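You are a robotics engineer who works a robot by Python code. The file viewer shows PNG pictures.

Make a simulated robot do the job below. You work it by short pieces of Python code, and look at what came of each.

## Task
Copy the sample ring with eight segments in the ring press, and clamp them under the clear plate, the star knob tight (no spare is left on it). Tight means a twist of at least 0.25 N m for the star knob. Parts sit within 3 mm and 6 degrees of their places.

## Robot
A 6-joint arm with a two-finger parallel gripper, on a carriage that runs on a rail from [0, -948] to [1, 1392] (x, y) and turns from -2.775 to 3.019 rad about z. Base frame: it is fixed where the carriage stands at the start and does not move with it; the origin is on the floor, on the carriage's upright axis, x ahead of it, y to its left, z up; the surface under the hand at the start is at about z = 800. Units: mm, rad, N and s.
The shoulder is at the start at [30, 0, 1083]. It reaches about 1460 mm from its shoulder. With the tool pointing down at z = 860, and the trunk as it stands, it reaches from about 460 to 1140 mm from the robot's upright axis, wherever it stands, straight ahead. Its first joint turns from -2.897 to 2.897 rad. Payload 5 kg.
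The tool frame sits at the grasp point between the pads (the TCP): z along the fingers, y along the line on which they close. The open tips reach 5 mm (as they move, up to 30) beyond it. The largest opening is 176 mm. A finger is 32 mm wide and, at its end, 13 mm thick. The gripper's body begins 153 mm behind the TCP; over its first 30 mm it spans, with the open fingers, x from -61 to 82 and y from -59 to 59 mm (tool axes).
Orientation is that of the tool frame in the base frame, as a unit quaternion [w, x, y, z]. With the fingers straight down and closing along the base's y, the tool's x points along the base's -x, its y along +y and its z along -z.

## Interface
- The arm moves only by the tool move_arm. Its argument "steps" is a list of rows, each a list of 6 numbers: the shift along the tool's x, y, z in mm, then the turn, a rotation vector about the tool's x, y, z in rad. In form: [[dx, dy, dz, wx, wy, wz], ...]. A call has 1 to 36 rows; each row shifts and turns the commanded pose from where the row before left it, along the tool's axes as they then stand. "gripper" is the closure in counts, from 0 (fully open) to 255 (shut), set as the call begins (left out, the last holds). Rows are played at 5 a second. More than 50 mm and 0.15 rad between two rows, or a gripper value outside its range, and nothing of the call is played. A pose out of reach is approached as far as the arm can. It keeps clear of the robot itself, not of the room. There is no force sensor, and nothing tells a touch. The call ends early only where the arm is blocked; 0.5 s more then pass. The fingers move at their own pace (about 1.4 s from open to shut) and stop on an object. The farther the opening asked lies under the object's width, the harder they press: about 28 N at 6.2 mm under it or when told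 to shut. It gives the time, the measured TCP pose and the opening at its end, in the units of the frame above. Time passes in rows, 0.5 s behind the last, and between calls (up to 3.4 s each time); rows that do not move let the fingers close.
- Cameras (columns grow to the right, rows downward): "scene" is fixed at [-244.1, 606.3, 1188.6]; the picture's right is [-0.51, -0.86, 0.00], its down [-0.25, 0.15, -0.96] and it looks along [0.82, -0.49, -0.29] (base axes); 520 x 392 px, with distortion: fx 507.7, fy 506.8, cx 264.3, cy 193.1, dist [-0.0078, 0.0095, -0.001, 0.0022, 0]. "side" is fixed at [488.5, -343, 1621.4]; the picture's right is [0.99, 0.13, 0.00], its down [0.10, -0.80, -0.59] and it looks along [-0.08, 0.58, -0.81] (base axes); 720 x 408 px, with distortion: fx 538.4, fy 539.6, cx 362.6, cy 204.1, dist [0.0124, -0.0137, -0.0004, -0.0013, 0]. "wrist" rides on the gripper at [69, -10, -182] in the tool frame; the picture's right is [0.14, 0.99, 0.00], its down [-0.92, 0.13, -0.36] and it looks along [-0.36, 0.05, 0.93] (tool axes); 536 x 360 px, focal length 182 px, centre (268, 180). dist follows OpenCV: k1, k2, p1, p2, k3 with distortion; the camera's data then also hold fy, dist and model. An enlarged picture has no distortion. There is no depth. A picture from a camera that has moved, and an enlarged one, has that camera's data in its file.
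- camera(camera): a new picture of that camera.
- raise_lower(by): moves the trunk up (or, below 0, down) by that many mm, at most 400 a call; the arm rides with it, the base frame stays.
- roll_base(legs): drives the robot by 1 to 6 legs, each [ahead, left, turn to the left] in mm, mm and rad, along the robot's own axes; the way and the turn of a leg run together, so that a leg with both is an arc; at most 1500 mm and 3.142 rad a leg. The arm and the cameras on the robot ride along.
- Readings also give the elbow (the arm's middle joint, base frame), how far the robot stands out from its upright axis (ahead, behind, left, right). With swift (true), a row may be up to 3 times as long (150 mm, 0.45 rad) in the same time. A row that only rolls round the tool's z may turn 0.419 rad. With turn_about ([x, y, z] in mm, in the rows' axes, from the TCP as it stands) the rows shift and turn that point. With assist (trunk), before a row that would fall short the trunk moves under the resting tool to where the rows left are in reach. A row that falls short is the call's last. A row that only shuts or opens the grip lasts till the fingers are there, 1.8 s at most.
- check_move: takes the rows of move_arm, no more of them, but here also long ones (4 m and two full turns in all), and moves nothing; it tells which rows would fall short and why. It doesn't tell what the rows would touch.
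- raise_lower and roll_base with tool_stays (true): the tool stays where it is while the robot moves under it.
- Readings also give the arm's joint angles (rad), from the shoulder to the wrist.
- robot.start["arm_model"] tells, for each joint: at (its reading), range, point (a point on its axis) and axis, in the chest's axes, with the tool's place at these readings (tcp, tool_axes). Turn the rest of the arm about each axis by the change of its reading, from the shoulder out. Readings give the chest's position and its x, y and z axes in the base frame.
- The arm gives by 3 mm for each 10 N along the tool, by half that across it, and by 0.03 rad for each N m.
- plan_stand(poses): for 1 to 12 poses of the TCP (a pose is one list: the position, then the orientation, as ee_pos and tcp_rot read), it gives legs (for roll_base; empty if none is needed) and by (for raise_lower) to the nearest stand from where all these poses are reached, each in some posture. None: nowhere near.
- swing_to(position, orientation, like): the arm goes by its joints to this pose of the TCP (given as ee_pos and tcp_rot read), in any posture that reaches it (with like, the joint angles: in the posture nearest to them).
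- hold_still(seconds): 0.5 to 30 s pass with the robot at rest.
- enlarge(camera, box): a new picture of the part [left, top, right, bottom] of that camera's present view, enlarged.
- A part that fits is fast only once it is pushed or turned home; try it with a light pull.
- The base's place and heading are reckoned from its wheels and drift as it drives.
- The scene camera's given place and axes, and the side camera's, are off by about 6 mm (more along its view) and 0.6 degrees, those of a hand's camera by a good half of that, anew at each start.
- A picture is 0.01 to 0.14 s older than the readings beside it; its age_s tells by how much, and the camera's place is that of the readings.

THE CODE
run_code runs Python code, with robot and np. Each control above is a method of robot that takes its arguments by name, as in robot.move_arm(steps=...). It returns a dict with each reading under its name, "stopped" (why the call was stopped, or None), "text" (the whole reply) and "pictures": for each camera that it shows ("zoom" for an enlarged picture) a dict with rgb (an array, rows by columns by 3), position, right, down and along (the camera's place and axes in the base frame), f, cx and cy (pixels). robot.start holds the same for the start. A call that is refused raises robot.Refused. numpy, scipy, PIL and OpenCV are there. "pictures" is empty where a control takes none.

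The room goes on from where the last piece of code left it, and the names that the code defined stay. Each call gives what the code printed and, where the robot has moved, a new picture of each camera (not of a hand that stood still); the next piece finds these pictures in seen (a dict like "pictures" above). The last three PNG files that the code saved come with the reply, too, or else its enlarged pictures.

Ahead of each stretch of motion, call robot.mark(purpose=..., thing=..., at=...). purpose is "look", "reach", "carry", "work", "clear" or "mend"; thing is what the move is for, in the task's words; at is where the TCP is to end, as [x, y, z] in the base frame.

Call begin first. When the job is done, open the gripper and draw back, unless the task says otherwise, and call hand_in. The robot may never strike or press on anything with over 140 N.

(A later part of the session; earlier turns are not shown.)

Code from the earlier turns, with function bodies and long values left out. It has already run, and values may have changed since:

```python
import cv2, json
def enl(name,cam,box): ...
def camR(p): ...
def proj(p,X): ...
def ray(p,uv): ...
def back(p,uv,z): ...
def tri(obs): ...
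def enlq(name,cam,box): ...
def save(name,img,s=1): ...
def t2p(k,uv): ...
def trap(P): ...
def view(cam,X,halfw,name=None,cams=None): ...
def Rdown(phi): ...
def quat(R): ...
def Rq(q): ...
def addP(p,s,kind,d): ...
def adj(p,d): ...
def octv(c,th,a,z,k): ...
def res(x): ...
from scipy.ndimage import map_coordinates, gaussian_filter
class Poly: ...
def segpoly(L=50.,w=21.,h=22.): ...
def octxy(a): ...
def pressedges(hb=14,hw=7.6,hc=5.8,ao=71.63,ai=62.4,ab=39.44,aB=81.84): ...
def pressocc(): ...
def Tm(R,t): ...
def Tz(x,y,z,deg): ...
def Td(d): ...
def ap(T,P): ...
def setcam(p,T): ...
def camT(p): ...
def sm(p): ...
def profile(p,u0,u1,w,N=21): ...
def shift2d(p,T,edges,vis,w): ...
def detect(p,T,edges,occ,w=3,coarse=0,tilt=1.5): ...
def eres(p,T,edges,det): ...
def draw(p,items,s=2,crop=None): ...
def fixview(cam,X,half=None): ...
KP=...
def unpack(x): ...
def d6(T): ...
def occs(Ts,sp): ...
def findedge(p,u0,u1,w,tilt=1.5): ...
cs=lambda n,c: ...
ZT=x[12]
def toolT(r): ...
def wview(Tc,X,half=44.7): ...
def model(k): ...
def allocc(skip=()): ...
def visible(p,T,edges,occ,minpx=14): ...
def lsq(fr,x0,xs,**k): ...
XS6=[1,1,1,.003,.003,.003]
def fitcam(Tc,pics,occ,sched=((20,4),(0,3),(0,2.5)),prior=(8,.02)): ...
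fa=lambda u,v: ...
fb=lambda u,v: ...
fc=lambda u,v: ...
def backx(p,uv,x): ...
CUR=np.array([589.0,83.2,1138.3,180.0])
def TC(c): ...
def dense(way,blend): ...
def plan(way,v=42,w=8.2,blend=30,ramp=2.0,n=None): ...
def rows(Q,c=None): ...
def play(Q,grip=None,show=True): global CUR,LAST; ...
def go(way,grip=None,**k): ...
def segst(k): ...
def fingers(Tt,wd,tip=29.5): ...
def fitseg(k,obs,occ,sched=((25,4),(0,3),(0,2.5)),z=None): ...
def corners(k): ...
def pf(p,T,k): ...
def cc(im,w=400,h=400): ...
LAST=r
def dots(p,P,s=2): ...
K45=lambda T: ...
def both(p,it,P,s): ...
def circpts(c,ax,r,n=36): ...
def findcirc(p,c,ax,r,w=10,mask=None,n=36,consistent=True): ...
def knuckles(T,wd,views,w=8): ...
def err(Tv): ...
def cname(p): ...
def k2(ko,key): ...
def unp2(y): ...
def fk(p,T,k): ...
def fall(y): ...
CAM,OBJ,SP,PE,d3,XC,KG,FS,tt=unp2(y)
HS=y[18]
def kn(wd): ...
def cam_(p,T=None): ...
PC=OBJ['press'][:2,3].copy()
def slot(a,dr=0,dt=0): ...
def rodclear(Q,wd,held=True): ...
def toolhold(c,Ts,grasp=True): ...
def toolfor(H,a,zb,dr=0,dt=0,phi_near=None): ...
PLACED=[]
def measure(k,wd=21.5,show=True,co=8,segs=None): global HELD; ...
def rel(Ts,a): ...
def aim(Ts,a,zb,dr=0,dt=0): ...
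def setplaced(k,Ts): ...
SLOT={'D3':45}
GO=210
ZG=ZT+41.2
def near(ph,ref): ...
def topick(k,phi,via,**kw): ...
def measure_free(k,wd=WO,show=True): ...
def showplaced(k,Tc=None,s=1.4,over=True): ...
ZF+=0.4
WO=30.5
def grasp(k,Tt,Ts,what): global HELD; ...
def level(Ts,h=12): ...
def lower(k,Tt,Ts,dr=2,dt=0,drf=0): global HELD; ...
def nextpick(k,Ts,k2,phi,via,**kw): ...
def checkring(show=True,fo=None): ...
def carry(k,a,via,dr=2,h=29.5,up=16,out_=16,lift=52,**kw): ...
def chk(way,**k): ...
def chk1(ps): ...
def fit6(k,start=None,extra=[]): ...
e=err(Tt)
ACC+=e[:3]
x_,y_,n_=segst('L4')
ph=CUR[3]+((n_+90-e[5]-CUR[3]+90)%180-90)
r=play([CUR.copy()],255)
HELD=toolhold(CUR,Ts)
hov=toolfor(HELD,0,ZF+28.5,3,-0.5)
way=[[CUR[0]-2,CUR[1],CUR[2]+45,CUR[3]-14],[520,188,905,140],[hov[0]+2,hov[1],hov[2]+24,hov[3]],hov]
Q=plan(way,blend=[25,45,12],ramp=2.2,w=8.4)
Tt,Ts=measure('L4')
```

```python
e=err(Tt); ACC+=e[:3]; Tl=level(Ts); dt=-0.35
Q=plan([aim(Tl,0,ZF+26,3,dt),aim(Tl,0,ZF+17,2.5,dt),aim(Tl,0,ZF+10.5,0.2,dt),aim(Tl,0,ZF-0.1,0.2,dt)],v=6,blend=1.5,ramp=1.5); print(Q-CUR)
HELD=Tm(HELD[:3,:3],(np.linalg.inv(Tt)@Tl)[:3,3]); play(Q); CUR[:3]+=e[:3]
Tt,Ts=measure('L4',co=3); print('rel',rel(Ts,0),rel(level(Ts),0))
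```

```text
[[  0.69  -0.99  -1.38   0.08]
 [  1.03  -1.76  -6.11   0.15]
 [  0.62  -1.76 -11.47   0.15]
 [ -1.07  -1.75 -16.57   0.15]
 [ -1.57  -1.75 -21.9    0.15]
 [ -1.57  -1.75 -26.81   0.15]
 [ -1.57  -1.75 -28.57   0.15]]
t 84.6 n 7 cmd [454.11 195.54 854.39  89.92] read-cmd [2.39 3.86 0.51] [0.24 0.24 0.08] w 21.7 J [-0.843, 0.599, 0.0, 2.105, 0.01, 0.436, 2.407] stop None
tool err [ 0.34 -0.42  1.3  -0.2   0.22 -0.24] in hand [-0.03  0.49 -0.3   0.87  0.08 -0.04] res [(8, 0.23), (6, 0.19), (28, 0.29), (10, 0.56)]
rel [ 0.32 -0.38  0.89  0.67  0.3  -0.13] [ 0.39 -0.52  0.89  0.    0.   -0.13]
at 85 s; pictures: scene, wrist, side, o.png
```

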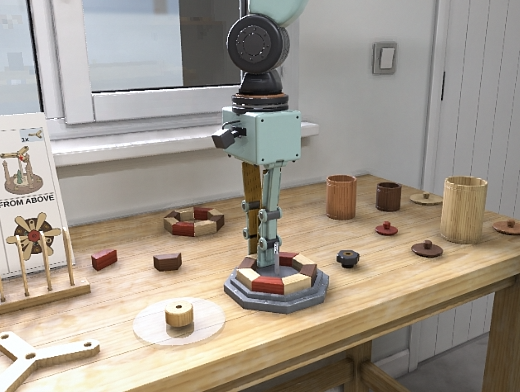

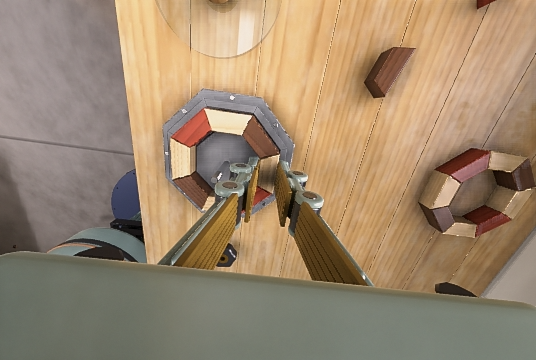

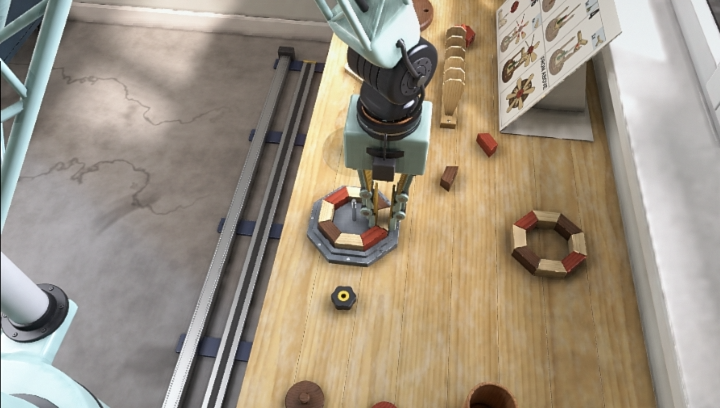

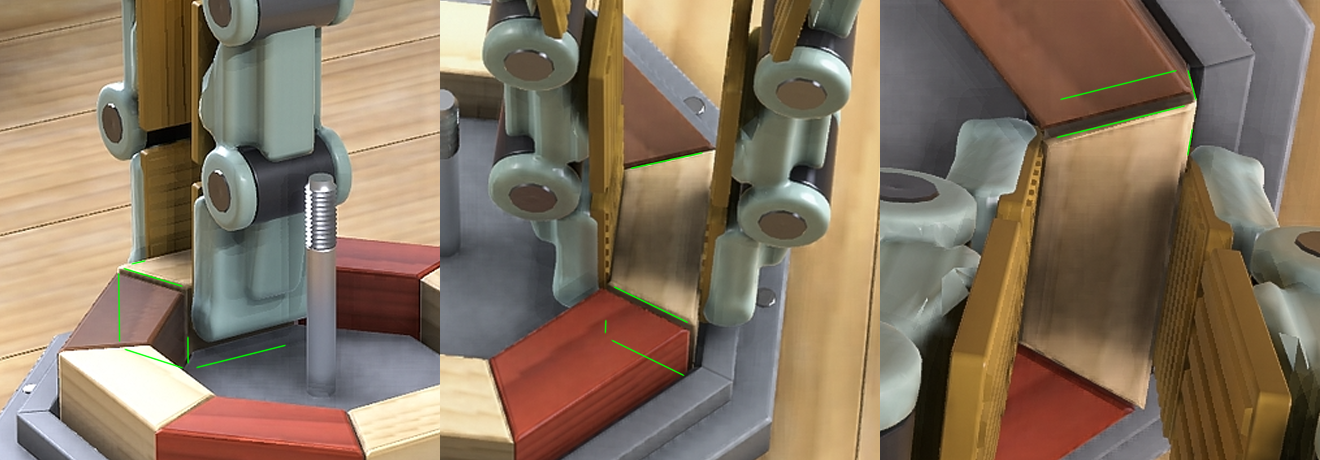

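```python
TsLast=Ts
def circfit(views,c0,r0,w=4,free_r=True,arc=None,n=48,fixz=False):
    """upright-axis circle from several views, by its edge points"""
    v=np.r_[c0,r0].astype(float)
    for ww in (w,2.5):
        obs=[]
        for p in views:
            P=circpts(v[:3],[0,0,1],v[3],n); uv=proj(p,P); tg=np.roll(uv,-1,0)-np.roll(uv,1,0); nn=np.c_[tg[:,1],-tg[:,0]]; nn/=np.linalg.norm(nn,axis=1)[:,None]
            d=p['position'][:2]-v[:2]; d/=np.linalg.norm(d); face=(P[:,:2]-v[:2])@d/v[3]
            off=np.arange(-ww-1,ww+1.01,.25); G=uv[:,None]+off[None,:,None]*nn[:,None]; im=sm(p); H,W=im.shape[:2]
            I=np.stack([map_coordinates(im[...,k],[G[...,1]-.5,G[...,0]-.5],order=1,mode='nearest') for k in range(3)],-1)
            g=np.linalg.norm(I[:,8:]-I[:,:-8],axis=-1); o=off[4:-4]
            for i in range(n):
                if arc and not arc(face[i]): continue
                if not(6<uv[i,0]<W-6 and 6<uv[i,1]<H-6): continue
                j=np.argmax(g[i]*np.exp(-.5*(o/ww)**2))
                if g[i,j]>5: obs.append((p,i,uv[i]+o[j]*nn[i],nn[i]))
        v0=v.copy()
        def fr(v):
            P=circpts(v[:3],[0,0,1],v[3],n); U={id(p):proj(p,P) for p in views}
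            return np.r_[[(U[id(p)][i]-u)@nv/.7 for p,i,u,nv in obs],(v[3]-r0)/(3 if free_r else .01),(v[2]-c0[2])/(.01 if fixz else 5)]
        s=lsq(fr,v,np.ones(4)); v=s.x
    return v,len(obs),round(float(np.median(abs(s.fun))),2)
def drawc(p,circs,s=1.5):
    im=cv2.resize(p['rgb'],None,fx=s,fy=s,interpolation=cv2.INTER_CUBIC)
    for c in circs:
        for u in proj(p,circpts(c[:3],[0,0,1],c[3],40))*s-.5: cv2.circle(im,(int(u[0]*16),int(u[1]*16)),14,(0,255,0),-1,cv2.LINE_AA,4)
    return im
pv=[cam_(KP[(c,'plate')]) for c in CAM]; kv=[cam_(KP[(c,'knob')]) for c in CAM]; rv=[cam_(KP[(c,'rod')]) for c in CAM]
hole=circfit(pv,[378,379.6,827.3],4.4); print('hole',hole); hc=hole[0]
hubt=circfit(pv,[*hc[:2],hc[2]-1.5],19,arc=lambda f:f>-0.1); print('hub chamfer low',hubt)
hubb=circfit(pv,[*hc[:2],ZT+7],19,w=7,arc=lambda f:f>0.2); print('hub foot',hubb)
pl=circfit(pv,[*hc[:2],ZT+6],61.5,w=8,n=96); print('plate',pl)
kh=circfit(kv,[404.6,45.8,823.2],4.3); print('knob hole',kh); kb=circfit(kv,kh[0][:3],8.7); print('brass',kb)
kf=circfit(kv[1:],[*kh[0][:2],ZT],10.5,arc=lambda f:f>0.1,fixz=True); print('foot',kf)
rt=circfit(rv,[401.7,198.1,879.2],3); print('rod top',rt,PC)
save('o',np.hstack([cc(drawc(p,[hole[0],hubt[0],hubb[0],pl[0]],1.4),720,540) for p in pv]))
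save('p',np.hstack([cc(drawc(p,[kh[0],kb[0],kf[0]],2.5),500,420) for p in kv]+[drawc(rv[1],[rt[0]],3)[200:620,650:900]]))
```

```text
hole (array([378.02, 379.4 , 827.08,   4.51]), 96, 0.17)
hub chamfer low (array([378.76, 379.58, 824.69,  19.16]), 51, 0.68)
hub foot (array([378.05, 379.39, 807.14,  19.93]), 42, 0.24)
plate (array([378.1 , 379.13, 804.08,  61.8 ]), 82, 1.17)
knob hole (array([404.69,  45.37, 823.16,   4.28]), 96, 0.34)
brass (array([404.69,  45.36, 823.14,   8.98]), 96, 0.28)
foot (array([404.23,  45.96, 799.32,  10.86]), 22, 0.15)
rod top (array([401.64, 198.16, 879.17,   2.95]), 82, 0.2) [401.73 198.07]
at 85 s; pictures: o.png, p.png
```

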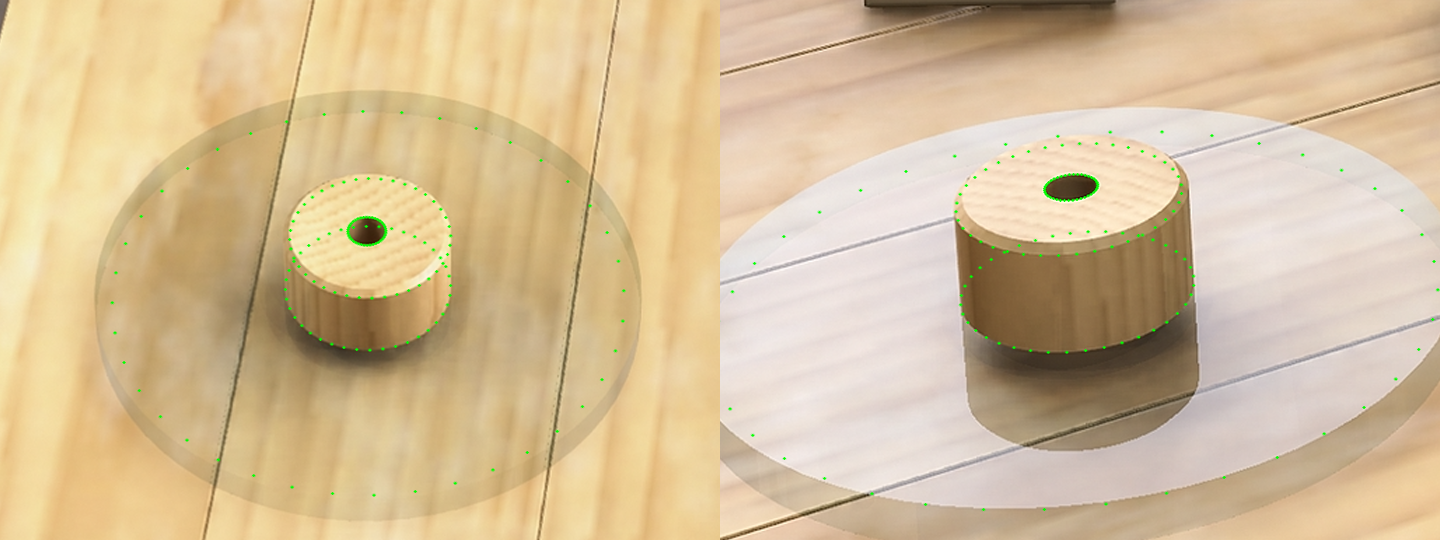

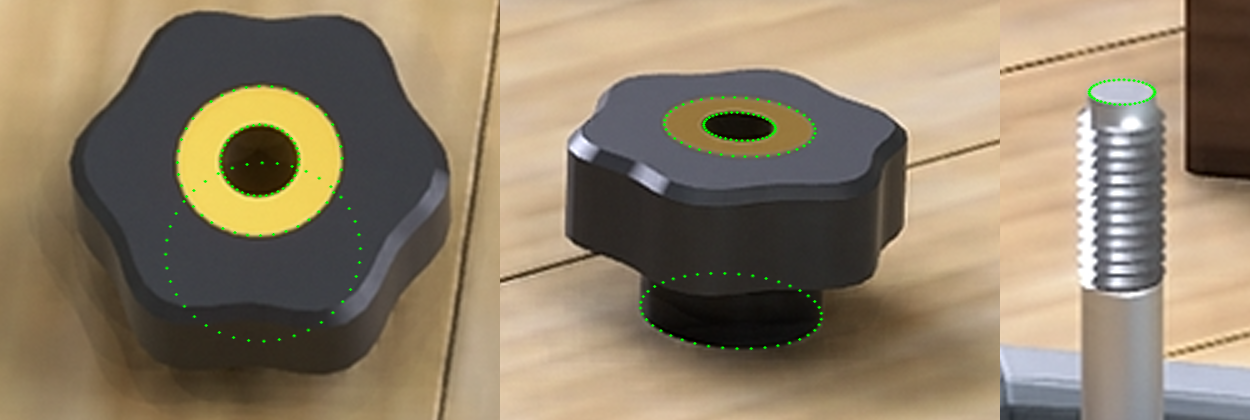

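```python
setplaced('L4',level(TsLast))
PL=hole[0][:3].copy()
Q=np.vstack([CUR,CUR,plan([[CUR[0]+1,CUR[1],CUR[2]+20,CUR[3]],[CUR[0]+7,CUR[1]+6,CUR[2]+52,CUR[3]]],blend=8,v=25,ramp=1.2)]); print(rodclear(Q,WO,False))
robot.mark(purpose='clear',thing='light segment',at=Q[-1][:3].tolist())
play(Q,GO)
Q=plan([[446,280,906,102],[PL[0],PL[1],900,120],[PL[0],PL[1],870,120]],blend=[40,20]); print(rodclear(Q,56,False),robot.check_move(steps=rows(Q))['text'])
# the fingers only widen as the hand leaves the rod
print([rodclear(Q[:i],56,False) for i in (1,2,3)])
```

```text
2.6
t 86.5 n 6 cmd [459.53 202.99 905.72  89.92] read-cmd [ 3.37  2.51 -0.12] [0.32 0.16 0.08] w 30.4 J [-0.841, 0.536, 0.0, 2.063, 0.012, 0.543, 2.403] stop None
8.1 every row is in reach
[np.float64(8.5), np.float64(8.1), np.float64(8.1)]
at 87 s; pictures: scene, wrist, side
```

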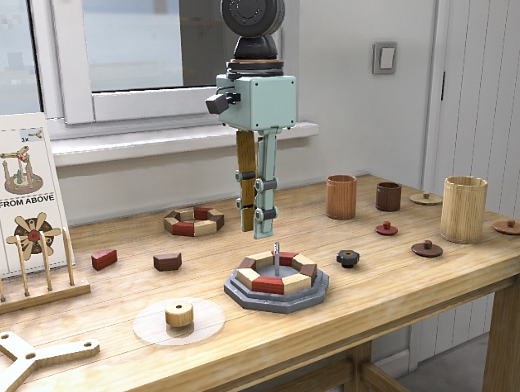

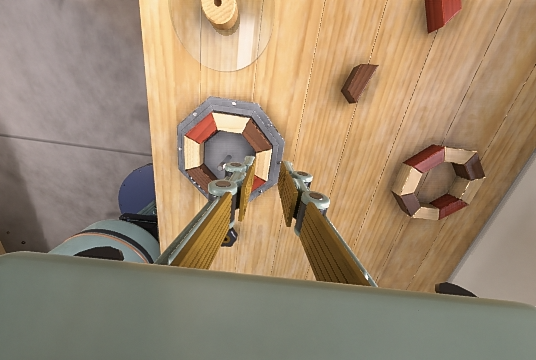

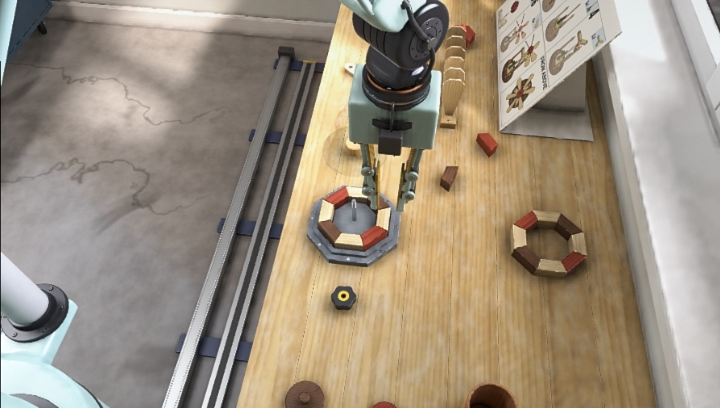

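```python
robot.mark(purpose='reach',thing='clear plate',at=[PL[0],PL[1],841.4])
play(Q,174); WO=LAST['grip_width']
for k in PLACED:
    T,_=fit6(k); OBJ[k]=level(T); OBJ[k][2,3]=ZF
c=OBJ['press'][:3,3]+[0,0,28]; a=fixview('side',c,85)['rgb']; b=fixview('side',[747,200,815],85)['rgb']; d=fixview('scene',c,60)['rgb']
save('ring',np.hstack([a[:392,130:590],b[:392,130:590],d]))
def measure_round(c_w,circs,wd,show=True,held=False,tag='o',refs=True):
    """tool pose and the centre of a round part's top (c_w guess), all cameras. circs: (dz,r,arc)"""
    T0=TC(CUR); Tc0=T0@XC
    fx=[cam_(fixview('scene',c_w+[0,0,18],56)),cam_(fixview('side',c_w+[0,0,14],62))]
    ww=cam_(wview(Tc0,c_w),Tc0)
    ko=[o for o in knuckles(T0,wd,fx,12) if o[3]>5]
    d=lsq(lambda d:np.concatenate([(proj(p,ap(T0@Td(d),l))[0]-uv)/1.0 for p,l,uv,sc,sh in ko]+[d[:3]/2,d[3:]/.004]),np.zeros(6),XS6).x
    dz,r=circs[0]; ob=[]
    for p in fx+[ww]:
        uv,sc,sh=findcirc(p,c_w+[0,0,dz],[0,0,1],r,14); ob.append((uv,sc))
    def fr(v):
        Tt=T0@Td(v[:6]); P=v[6:9]+[0,0,dz]
        return np.concatenate([(proj(p,ap(Tt,l))[0]-uv)/1.0 for p,l,uv,sc,sh in ko]+[(proj(p,P)[0]-uv)/.5 for p,(uv,sc) in zip(fx,ob)]+[(proj(setcam(ww,Tt@XC),P)[0]-ob[2][0])/1.0,v[:3]/2,v[3:6]/.004])
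    s=lsq(fr,np.r_[d,c_w],XS6+[1,1,1]); Tt=T0@Td(s.x[:6]); P=s.x[6:9]
    Pf,e=tri([(p,uv) for p,(uv,sc) in zip(fx,ob)])
    print('tool err',err(Tt),'centre',P,'fixed only',Pf-[0,0,dz],np.round(e,2),'scores',np.round([o[1] for o in ob],1),'in tool',ap(np.linalg.inv(Tt),P),'nk',len(ko),'res',np.abs(s.fun).max().round(1))
    if show: save(tag,np.hstack([cc(drawc(p,[np.r_[P+[0,0,a],b] for a,b in circs],1.4),460,500) for p in (fx[0],fx[1],setcam(ww,Tt@XC))]))
    return Tt,P,fx,ww
Tt,P,fx,ww=measure_round(PL,[(0,4.5),(-20,20)],WO); print('acc',ACC+err(Tt)[:3])
```

```text
t 88.6 n 8 cmd [378.02 379.4  870.   120.  ] read-cmd [5.08 4.5  1.6 ] [ 0.04 -0.16 -0.16] w 55.6 J [-1.084, 0.677, 0.0, 1.845, -0.003, 0.62, 2.136] stop None
D3 [ 0.01 -0.58  0.26 -0.58  0.53 -0.24] 30 0.54
L1 [-0.36 -1.28 -0.13 -0.42  0.42 -0.3 ] 32 0.38
R2 [ 0.32 -0.98  0.38 -1.25 -0.7   0.13] 30 0.63
L3 [-0.24 -0.84  0.13  0.12 -0.63  0.03] 30 0.25
D2 [ 0.02  0.38 -0.12  1.03 -1.51  0.28] 28 0.6
L2 [ 0.47 -0.7  -0.03 -0.46  0.1   0.41] 30 0.33
R3 [ 0.11 -0.98  0.09  0.5  -0.12 -0.94] 30 0.6
L4 [ 0.39 -0.53  0.25 -0.04  0.11 -0.85] 24 0.36
tool err [ 0.91 -0.47  0.89 -0.23 -0.2  -0.1 ] centre [378.   379.46 827.04] fixed only [378.03 379.42 827.06] [0.09 0.09] scores [14.2 10.3 10. ] in tool [ 1.15 -0.59 43.84] nk 5 res 1.3
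acc [-0.42  2.87  1.72]
at 89 s; pictures: scene, wrist, side, ring.png, o.png
```

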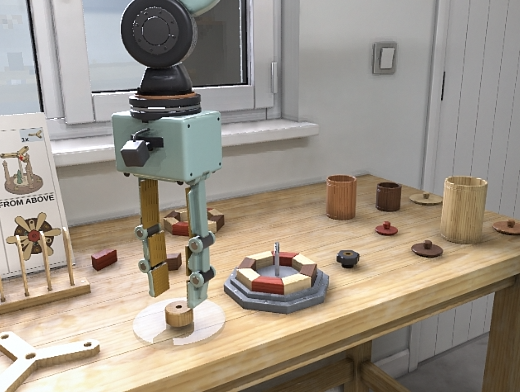

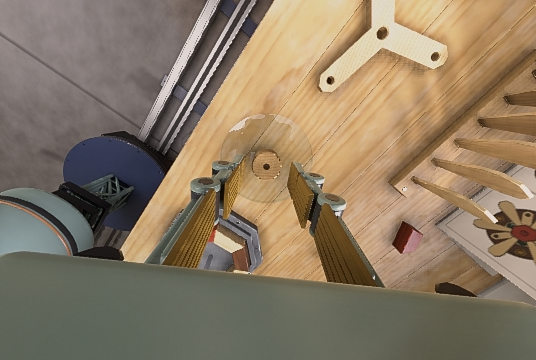

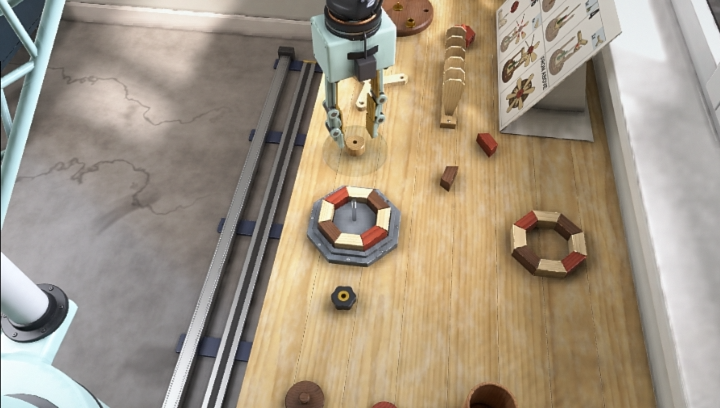

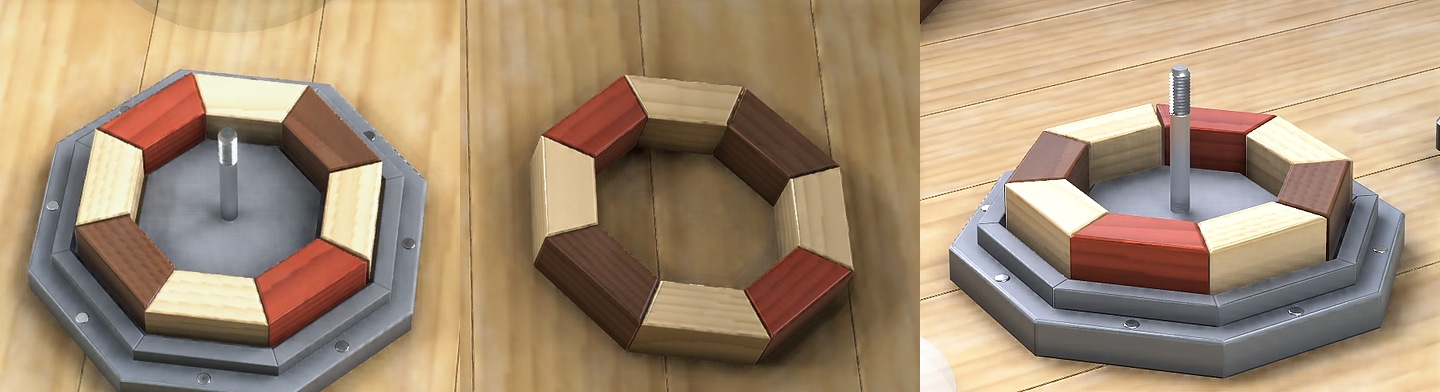

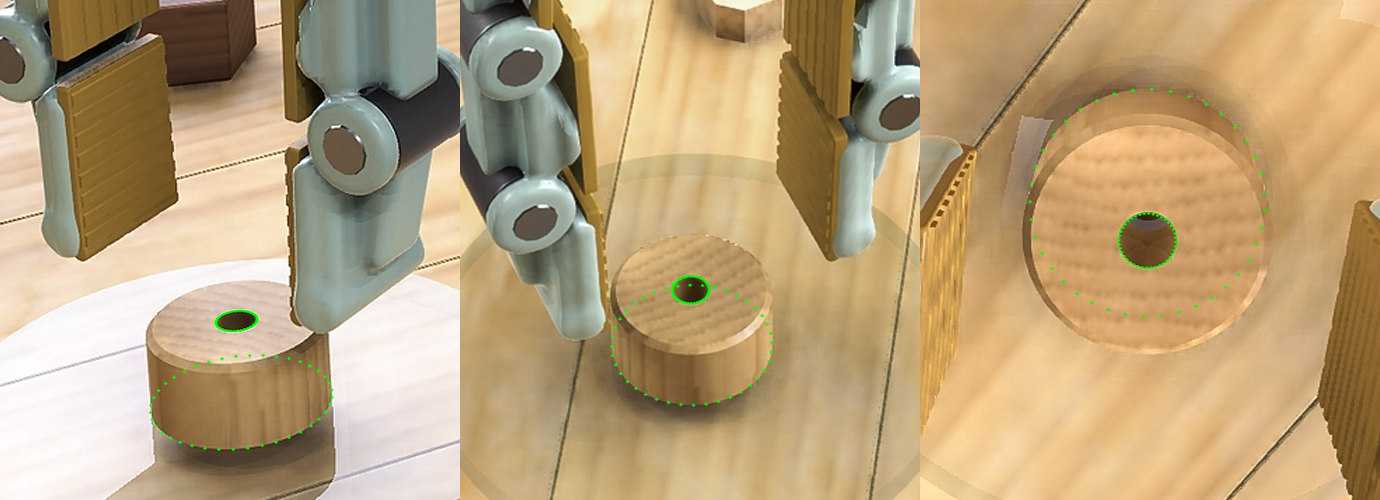

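```python
e=err(Tt); ACC+=e[:3]; CUR[:3]+=e[:3]
play(plan([[P[0],P[1],858,120],[P[0],P[1],841.0,120]],v=12,blend=4,ramp=1.2))
r=play([CUR.copy()],255); WH=r['grip_width']; assert 36<WH<42
HT=CUR[2]-P[2]   # hub top under the TCP
ROD=np.array([401.68,198.12,879.2])
zh=ROD[2]+4.5+27.8+HT
Q=plan([[CUR[0],CUR[1],915,120],[395,260,zh+14,120],[ROD[0],ROD[1],zh+14,120],[ROD[0],ROD[1],zh,120]],blend=[30,30,10],v=36,ramp=2.5); print(Q); ck=robot.check_move(steps=rows(Q))['text']; print(ck); assert 'every row' in ck
robot.mark(purpose='carry',thing='clear plate',at=[ROD[0],ROD[1],ZF+HS+27.8+HT])
play(Q)
Tt,P,fx,ww=measure_round(np.r_[CUR[:2],CUR[2]-HT],[(0,4.5),(-20,20)],WH); print('acc',ACC+err(Tt)[:3],'hole-rod',P-ROD)
```

```text
t 89.8 n 4 cmd [378.   379.46 841.   120.  ] read-cmd [3.9  3.74 0.9 ] [ 0.2  -0.11 -0.26] w 55.6 J [-1.084, 0.712, 0.0, 1.855, 0.0, 0.571, 2.135] stop None
t 90.5 n 1 cmd [378.   379.46 841.   120.  ] read-cmd [3.8  3.74 0.7 ] [ 0.1  -0.06 -0.1 ] w 39.1 J [-1.084, 0.712, 0.0, 1.855, 0.0, 0.572, 2.135] stop None
[[378.   379.46 848.09 120.  ]
 [378.   379.46 869.07 120.  ]
 [378.43 376.46 901.76 120.  ]
 [382.24 349.68 921.1  120.  ]
 [387.04 315.96 928.   120.  ]
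 [391.82 282.23 934.82 120.  ]
 [396.2  248.03 938.92 120.  ]
 [399.82 215.31 939.46 120.  ]
 [401.66 198.35 932.25 120.  ]
 [401.68 198.12 925.46 120.  ]]
every row is in reach
t 93.0 n 10 cmd [401.68 198.12 925.46 120.  ] read-cmd [ 4.62  3.28 -0.56] [-0.02 -0.26 -0.16] w 39.1 J [-0.911, 0.471, 0.0, 2.14, -0.002, 0.529, 1.962] stop None
tool err [ 0.18 -0.04 -1.22 -0.14 -0.   -0.13] centre [402.15 198.   909.93] fixed only [402.17 197.95 909.95] [0.05 0.05] scores [12.9  9.8  8.7] in tool [-0.18  0.22 14.31] nk 7 res 1.0
acc [-0.24  2.83  0.5 ] hole-rod [ 0.47 -0.12 30.73]
at 93 s; pictures: scene, wrist, side, o.png
```

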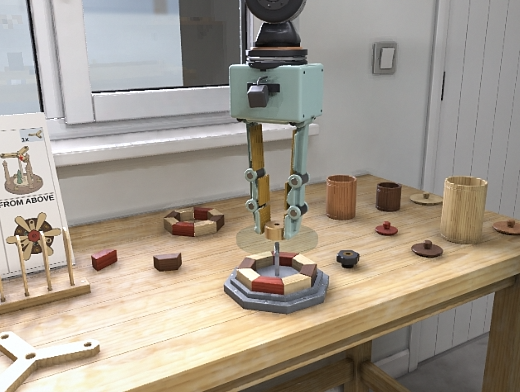

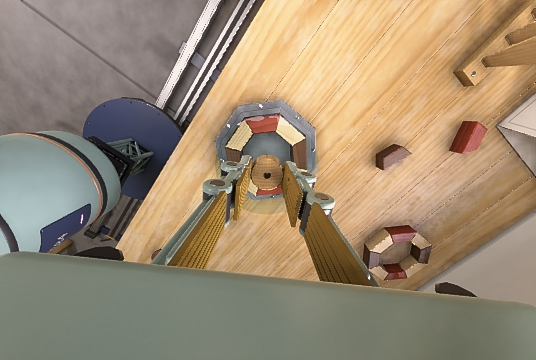

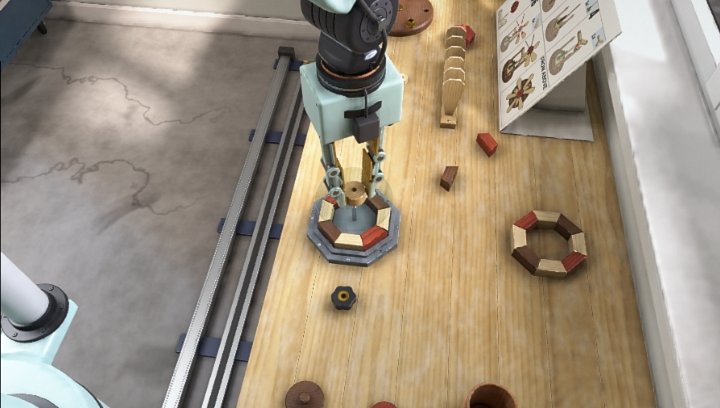

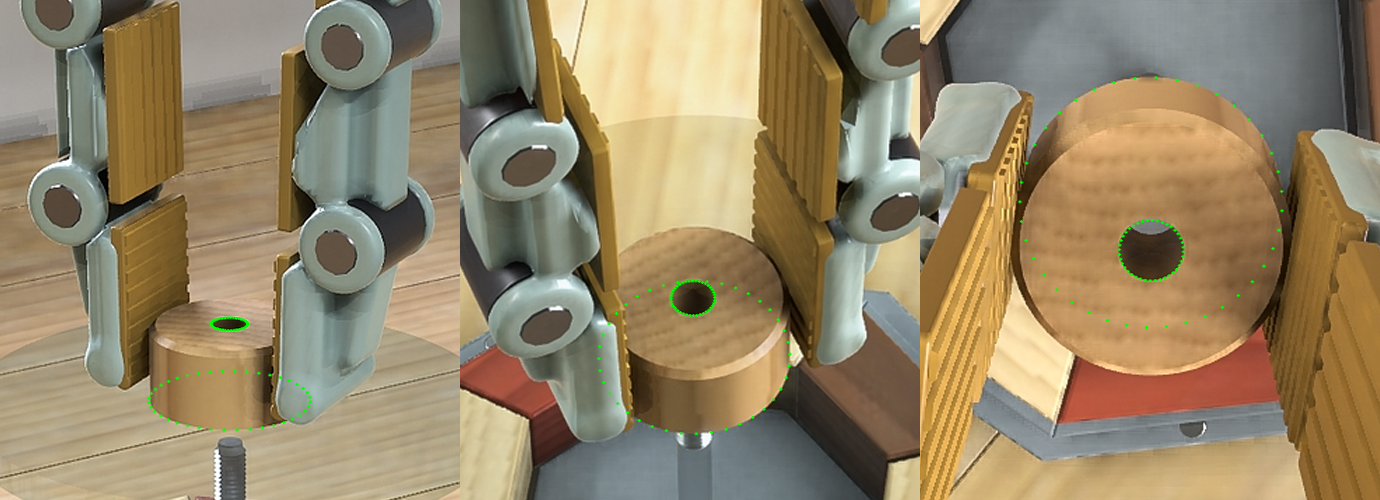

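```python
e=err(Tt); ACC+=e[:3]; CUR[:3]+=e[:3]; HP=ap(np.linalg.inv(Tt),P); d=ROD[:2]-P[:2]; HT=CUR[2]-P[2]
play(plan([CUR+[d[0],d[1],-1.5,0],CUR+[d[0],d[1],-10,0]],v=3.5,blend=0.5,ramp=1.2))
Tt,P,fx,ww=measure_round(P+[d[0],d[1],-10],[(0,4.5),(-20,20)],WH); print('hole-rod',P-ROD)
```

```text
t 94.4 n 5 cmd [401.39 198.2  914.24 120.  ] read-cmd [4.31 3.4  0.16] [ 0.1  -0.06 -0.1 ] w 39.1 J [-0.909, 0.485, 0.0, 2.147, 0.002, 0.508, 1.958] stop None
tool err [ 0.44 -0.33  0.53 -0.07 -0.02 -0.16] centre [402.1  197.85 900.53] fixed only [402.11 197.8  900.55] [0.04 0.04] scores [12.8  9.5  8.3] in tool [-0.14  0.22 14.24] nk 7 res 1.0
hole-rod [ 0.42 -0.27 21.33]
at 94 s; pictures: scene, wrist, side, o.png
```

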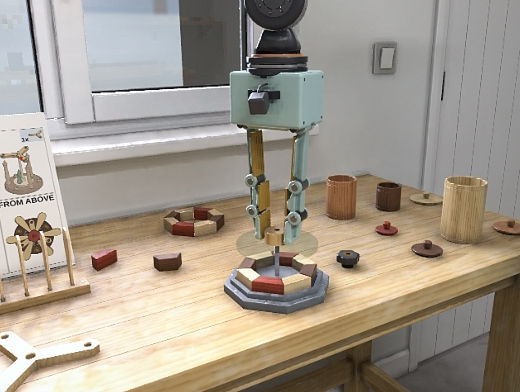

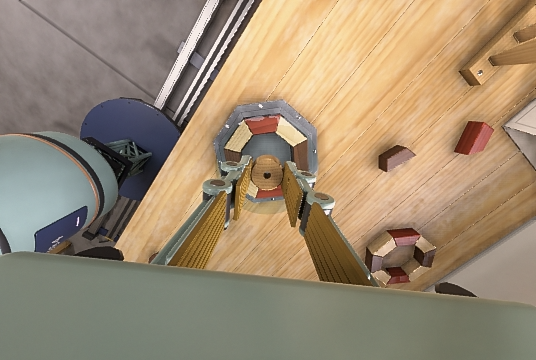

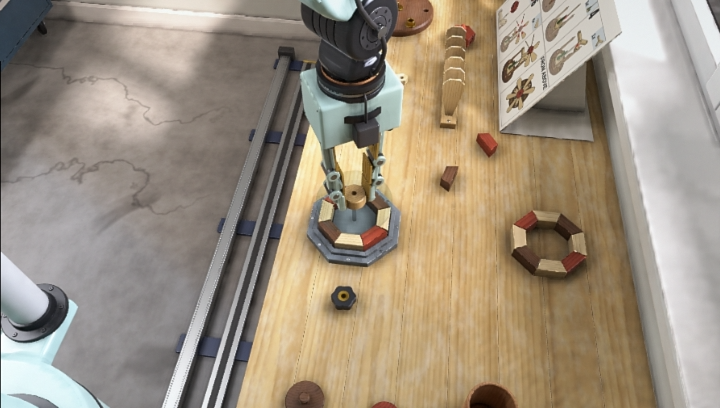

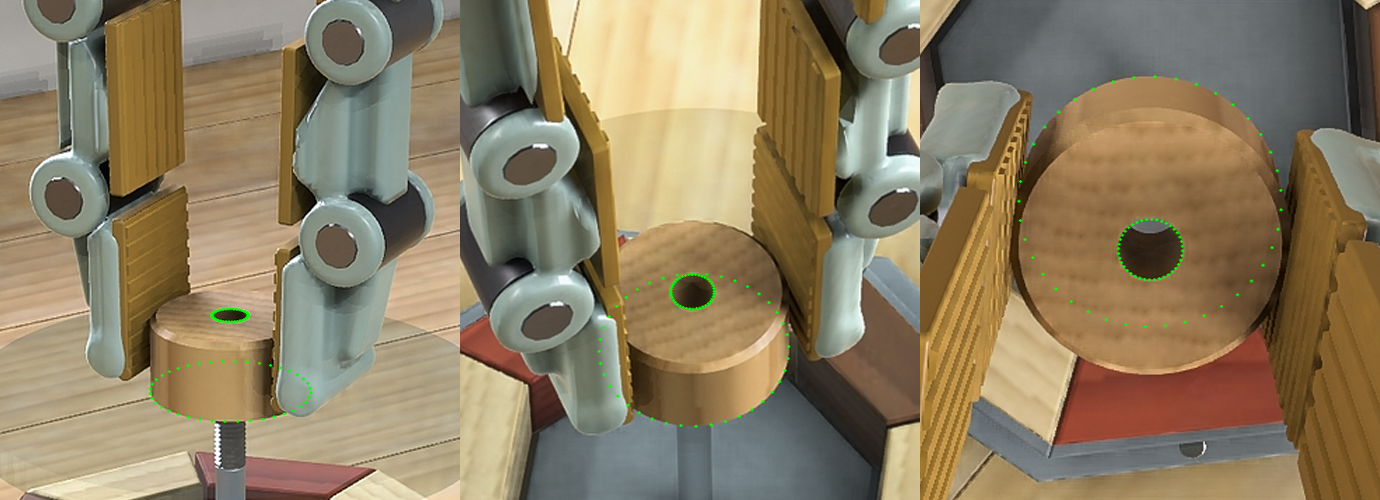

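```python
dz=(ZF+23.0+27.8)-P[2]-0.1
play(plan([CUR+[-0.3,0.2,-8,0],CUR+[-0.3,0.2,dz,0]],v=8,blend=1,ramp=2))
Tt,P,fx,ww=measure_round(np.r_[ROD[:2],P[2]+dz],[(0,4.5),(-20,20)],WH); print('hole-rod',P-ROD)
```

```text
t 95.9 n 7 cmd [401.09 198.4  877.62 120.  ] read-cmd [4.11 3.5  2.78] [ 0.3  -0.17 -0.26] w 39.1 J [-0.911, 0.534, 0.0, 2.168, 0.005, 0.435, 1.957] stop None
tool err [ 0.04  0.4   2.15  0.08 -0.05 -0.06] centre [401.2  198.58 865.08] fixed only [399.67 198.87 865.33] [0.95 0.95] scores [5.2 4.2 4.1] in tool [-0.24 -0.08 14.69] nk 7 res 14.3
hole-rod [ -0.48   0.46 -14.12]
at 96 s; pictures: scene, wrist, side, o.png
```

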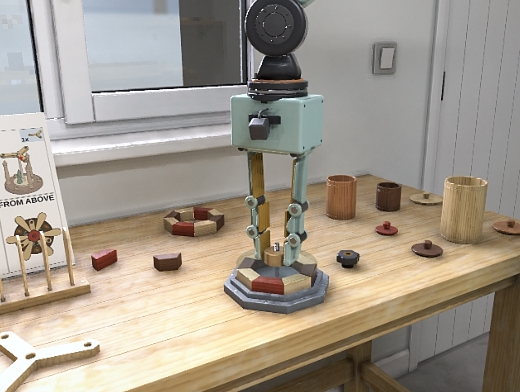

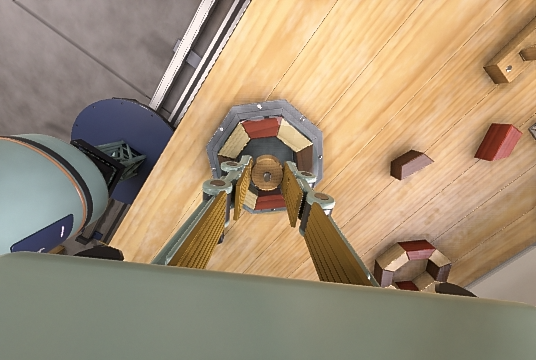

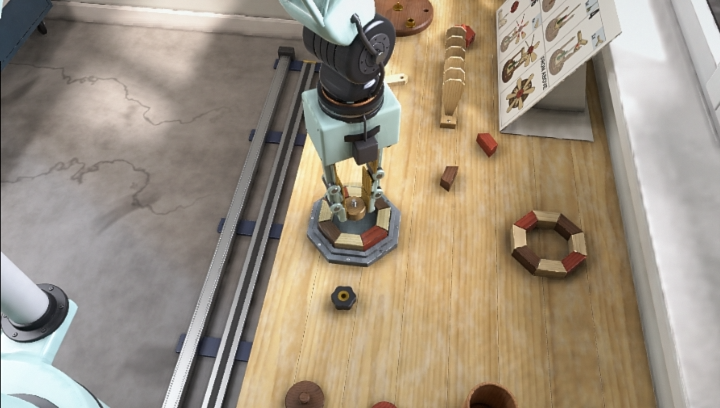

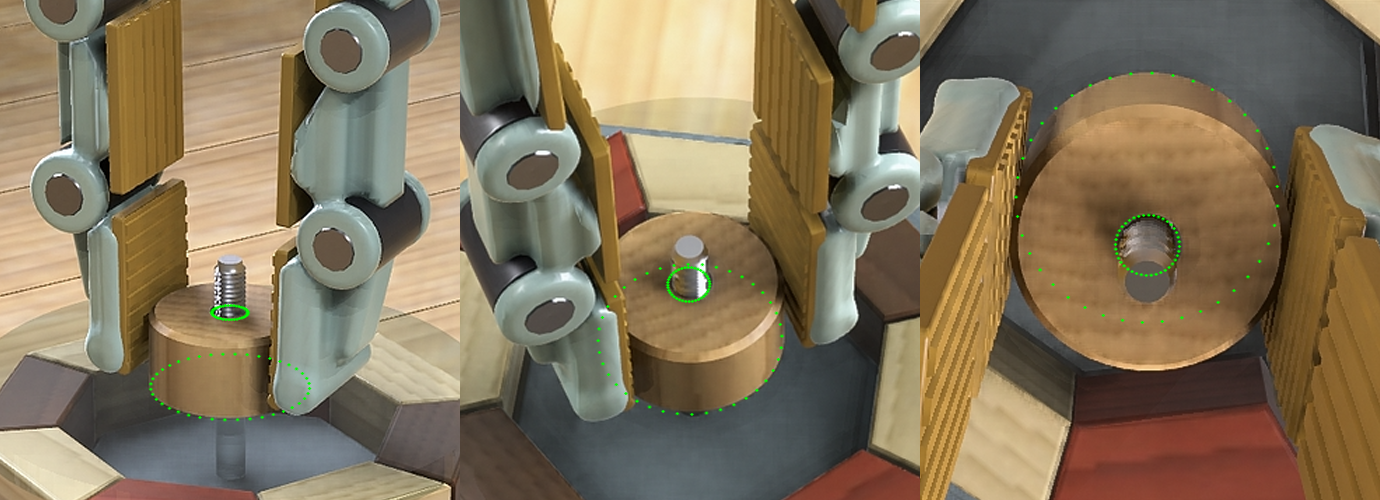

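```python
KC=kb[0][:3].copy()
def topview(p,c,half=28,s=8):
    g=(np.arange(2*half*s)+.5)/s-half; X,Y=np.meshgrid(g,-g); uv=proj(p,np.c_[X.ravel()+c[0],Y.ravel()+c[1],np.full(X.size,c[2])])
    return cv2.remap(p['rgb'],(uv[:,0]-.5).reshape(X.shape).astype('f4'),(uv[:,1]-.5).reshape(X.shape).astype('f4'),cv2.INTER_CUBIC)
p=cam_(fixview('side',KC)); q=cam_(fixview('scene',KC)); print(circfit([p,q],KC,9))
tv=topview(p,KC-[0,0,1.2]); save('o',np.hstack([tv,topview(q,KC-[0,0,1.2])]))
ang=np.arange(0,360,2.); rr=np.arange(12,26,.1); R=[]
for a in ang:
    I=map_coordinates(tv[...,0].astype(float),[224-8*rr*np.sin(np.radians(a))-.5,224+8*rr*np.cos(np.radians(a))-.5],order=1); R.append(rr[np.argmax(I>115)])
R=np.array(R); m=(ang>0)&(ang<=180); A_=np.c_[np.ones(m.sum()),np.cos(np.radians(6*ang[m])),np.sin(np.radians(6*ang[m])),np.cos(np.radians(ang[m])),np.sin(np.radians(ang[m]))]
co=np.linalg.lstsq(A_,R[m],rcond=None)[0]; LOBE=np.degrees(np.arctan2(co[2],co[1]))/6; print(co,LOBE,R[m].min(),R[m].max())
```

```text
(array([404.67,  45.4 , 823.11,   8.99]), 96, 0.35)
[19.44  1.1   0.66  0.   -0.36] 5.192329148886283 17.79999999999998 20.89999999999997
at 96 s; pictures: o.png
```

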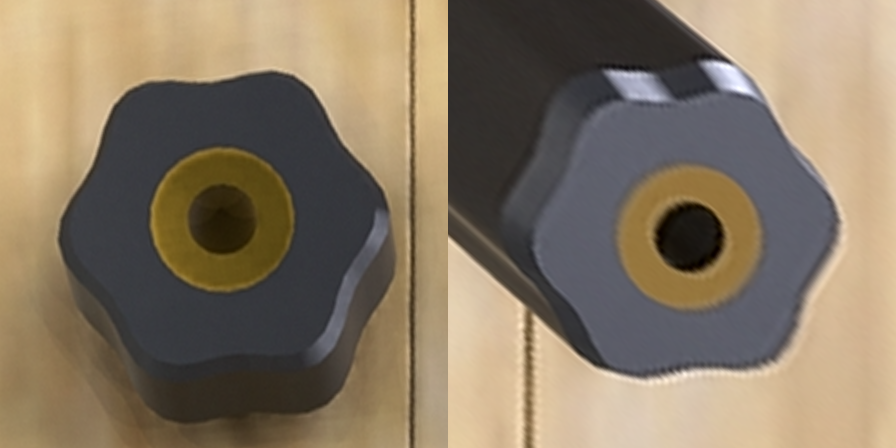

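```python
PHK=LOBE+180; ZK=ZT+8.5+30.3
Q=plan([[CUR[0],CUR[1],935,122],[404,110,925,165],[KC[0],KC[1],895,PHK],[KC[0],KC[1],866,PHK]],blend=[12,40,18]); ck=robot.check_move(steps=rows(Q))['text']; print(rodclear(Q,55,False),ck,len(Q)); print(Q[:5]); assert 'every row' in ck
robot.mark(purpose='clear',thing='clear plate',at=[CUR[0],CUR[1],930])
play([CUR.copy()],174); WO=LAST['grip_width']
robot.mark(purpose='reach',thing='star knob',at=[KC[0],KC[1],ZK])
play(Q)
Tt,P,fx,ww=measure_round(KC,[(0,9),(0,4.3)],WO); print('acc',ACC+err(Tt)[:3])
hv=[cam_(fixview(c,[*ROD[:2],860])) for c in CAM]
print('hub foot',circfit(hv,[*ROD[:2],844.5],20,arc=lambda f:f>0.1,free_r=False))
save('p',fixview('scene',[*ROD[:2],840],55)['rgb'],2)
```

```text
18.4 every row is in reach 12
[[401.09 198.4  887.68 120.35]
 [401.09 198.4  917.46 121.39]
 [401.48 186.64 933.67 127.72]
 [402.   170.81 931.88 135.42]
 [402.52 154.97 930.09 143.12]]
t 96.7 n 1 cmd [401.09 198.4  877.62 120.  ] read-cmd [3.51 3.6  1.38] [ 0.2  -0.11 -0.26] w 55.6 J [-0.911, 0.536, 0.0, 2.168, 0.005, 0.435, 1.957] stop None
t 99.6 n 12 cmd [404.69  45.36 866.   185.19] read-cmd [ 4.01  2.54 -0.3 ] [ 0.34  0.13 -0.03] w 55.6 J [-0.716, 0.471, 0.0, 2.405, 0.019, 0.26, 0.609] stop None
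tool err [-0.8   2.92  0.22  0.3  -0.18  0.02] centre [403.55  47.83 824.2 ] fixed only [403.99  47.38 824.23] [1.04 1.04] scores [6.3 2.6 7.1] in tool [ 0.52 -0.62 42.02] nk 2 res 8.4
acc [-1.04  5.75  0.72]
hub foot (array([402.  , 198.38, 844.76,  20.  ]), 39, 0.31)
at 100 s; pictures: scene, wrist, side, o.png, p.png
```

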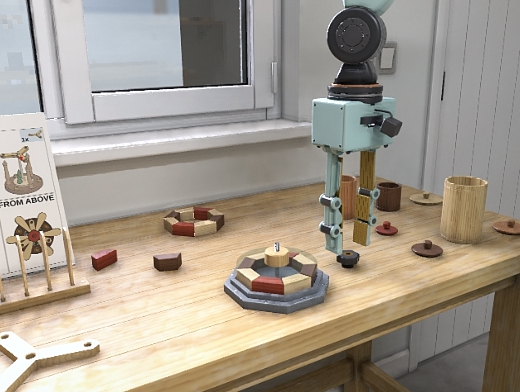

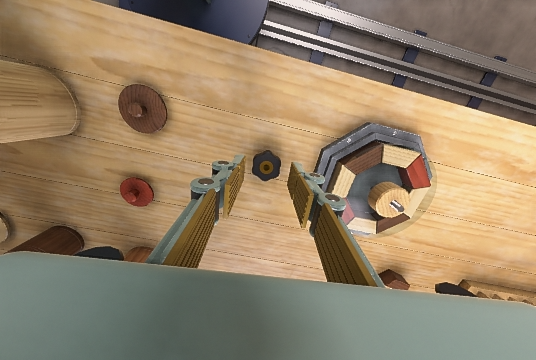

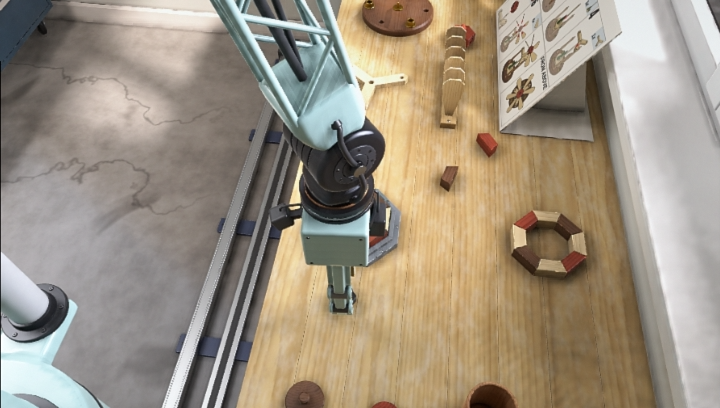

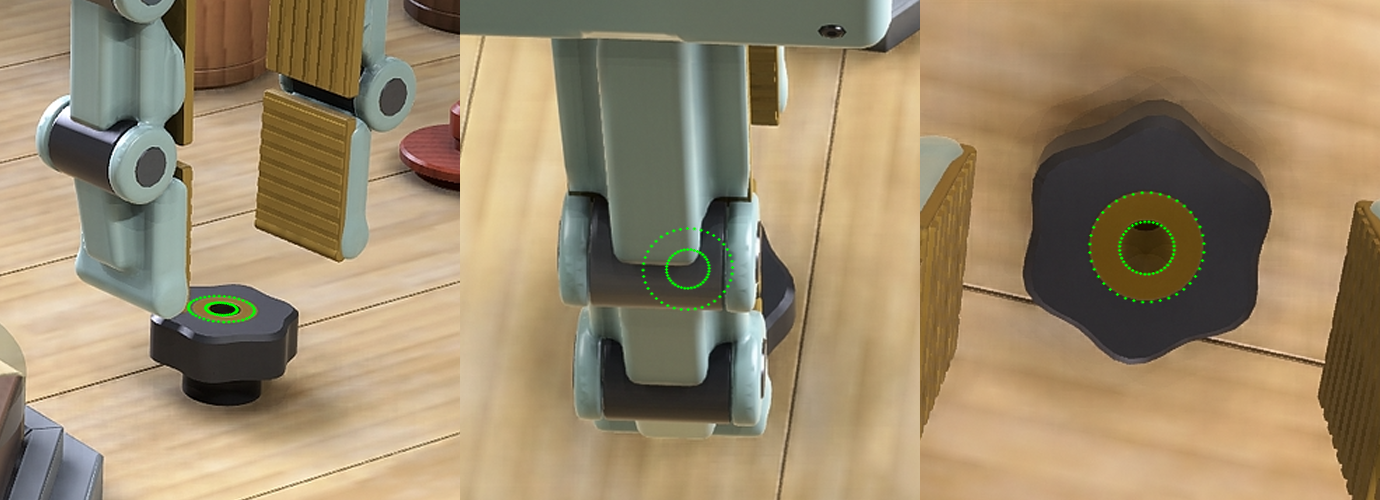

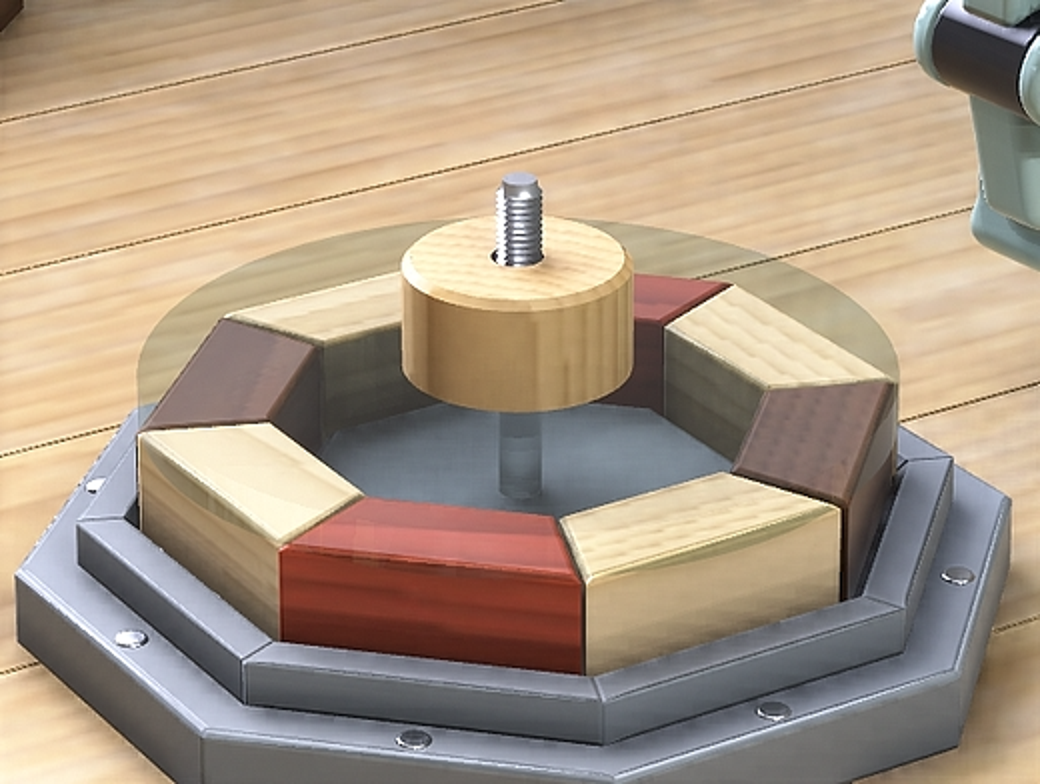

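```python
def toolfrom(Pw,r,wd,cams=('scene',),dz=0):
    T0=TC(CUR); Tc0=T0@XC
    fx=[cam_(fixview(c,Pw+[0,0,35],62 if c=='scene' else 70)) for c in cams]; ww=cam_(wview(Tc0,Pw),Tc0)
    ko=[o for o in knuckles(T0,wd,fx,12) if o[3]>5]; uv,sc,sh=findcirc(ww,Pw,[0,0,1],r,16)
    s=lsq(lambda v:np.concatenate([(proj(p,ap(T0@Td(v),l))[0]-u)/1.0 for p,l,u,_,_ in ko]+[(proj(setcam(ww,T0@Td(v)@XC),Pw)[0]-uv)/.7,v[:3]/2,v[3:]/.004]),np.zeros(6),XS6)
    Tt=T0@Td(s.x); print('tool err',err(Tt),'nk',len(ko),'score',round(sc,1),'res',np.abs(s.fun).max().round(1),'in tool',ap(np.linalg.inv(Tt),Pw)); return Tt
Tt=toolfrom(KC,9,WO); e=err(Tt); assert np.abs(e[:3]).max()<2.5
ACC+=e[:3]; CUR[:3]+=e[:3]; print(ACC)
play(plan([[KC[0],KC[1],856,PHK],[KC[0],KC[1],ZK,PHK]],v=12,blend=4,ramp=1.2))
Tt=toolfrom(KC,9,WO)
```

```text
tool err [ 0.73  0.81 -0.82  0.06  0.1  -0.09] nk 3 score 7.0 res 0.8 in tool [ 0.74 -0.79 42.04]
[ 0.49  3.64 -0.32]
t 100.9 n 4 cmd [404.69  45.36 838.12 185.19] read-cmd [2.91 3.04 0.98] [ 0.34  0.02 -0.15] w 55.6 J [-0.716, 0.522, 0.0, 2.419, 0.017, 0.195, 0.611] stop None
tool err [ 0.3  -0.17 -0.07  0.08  0.07 -0.17] nk 4 score 6.9 res 0.8 in tool [ 0.26  0.18 14.91]
at 101 s; pictures: scene, wrist, side, 589_zoom.png, 591_zoom.png, 592_zoom.png
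```

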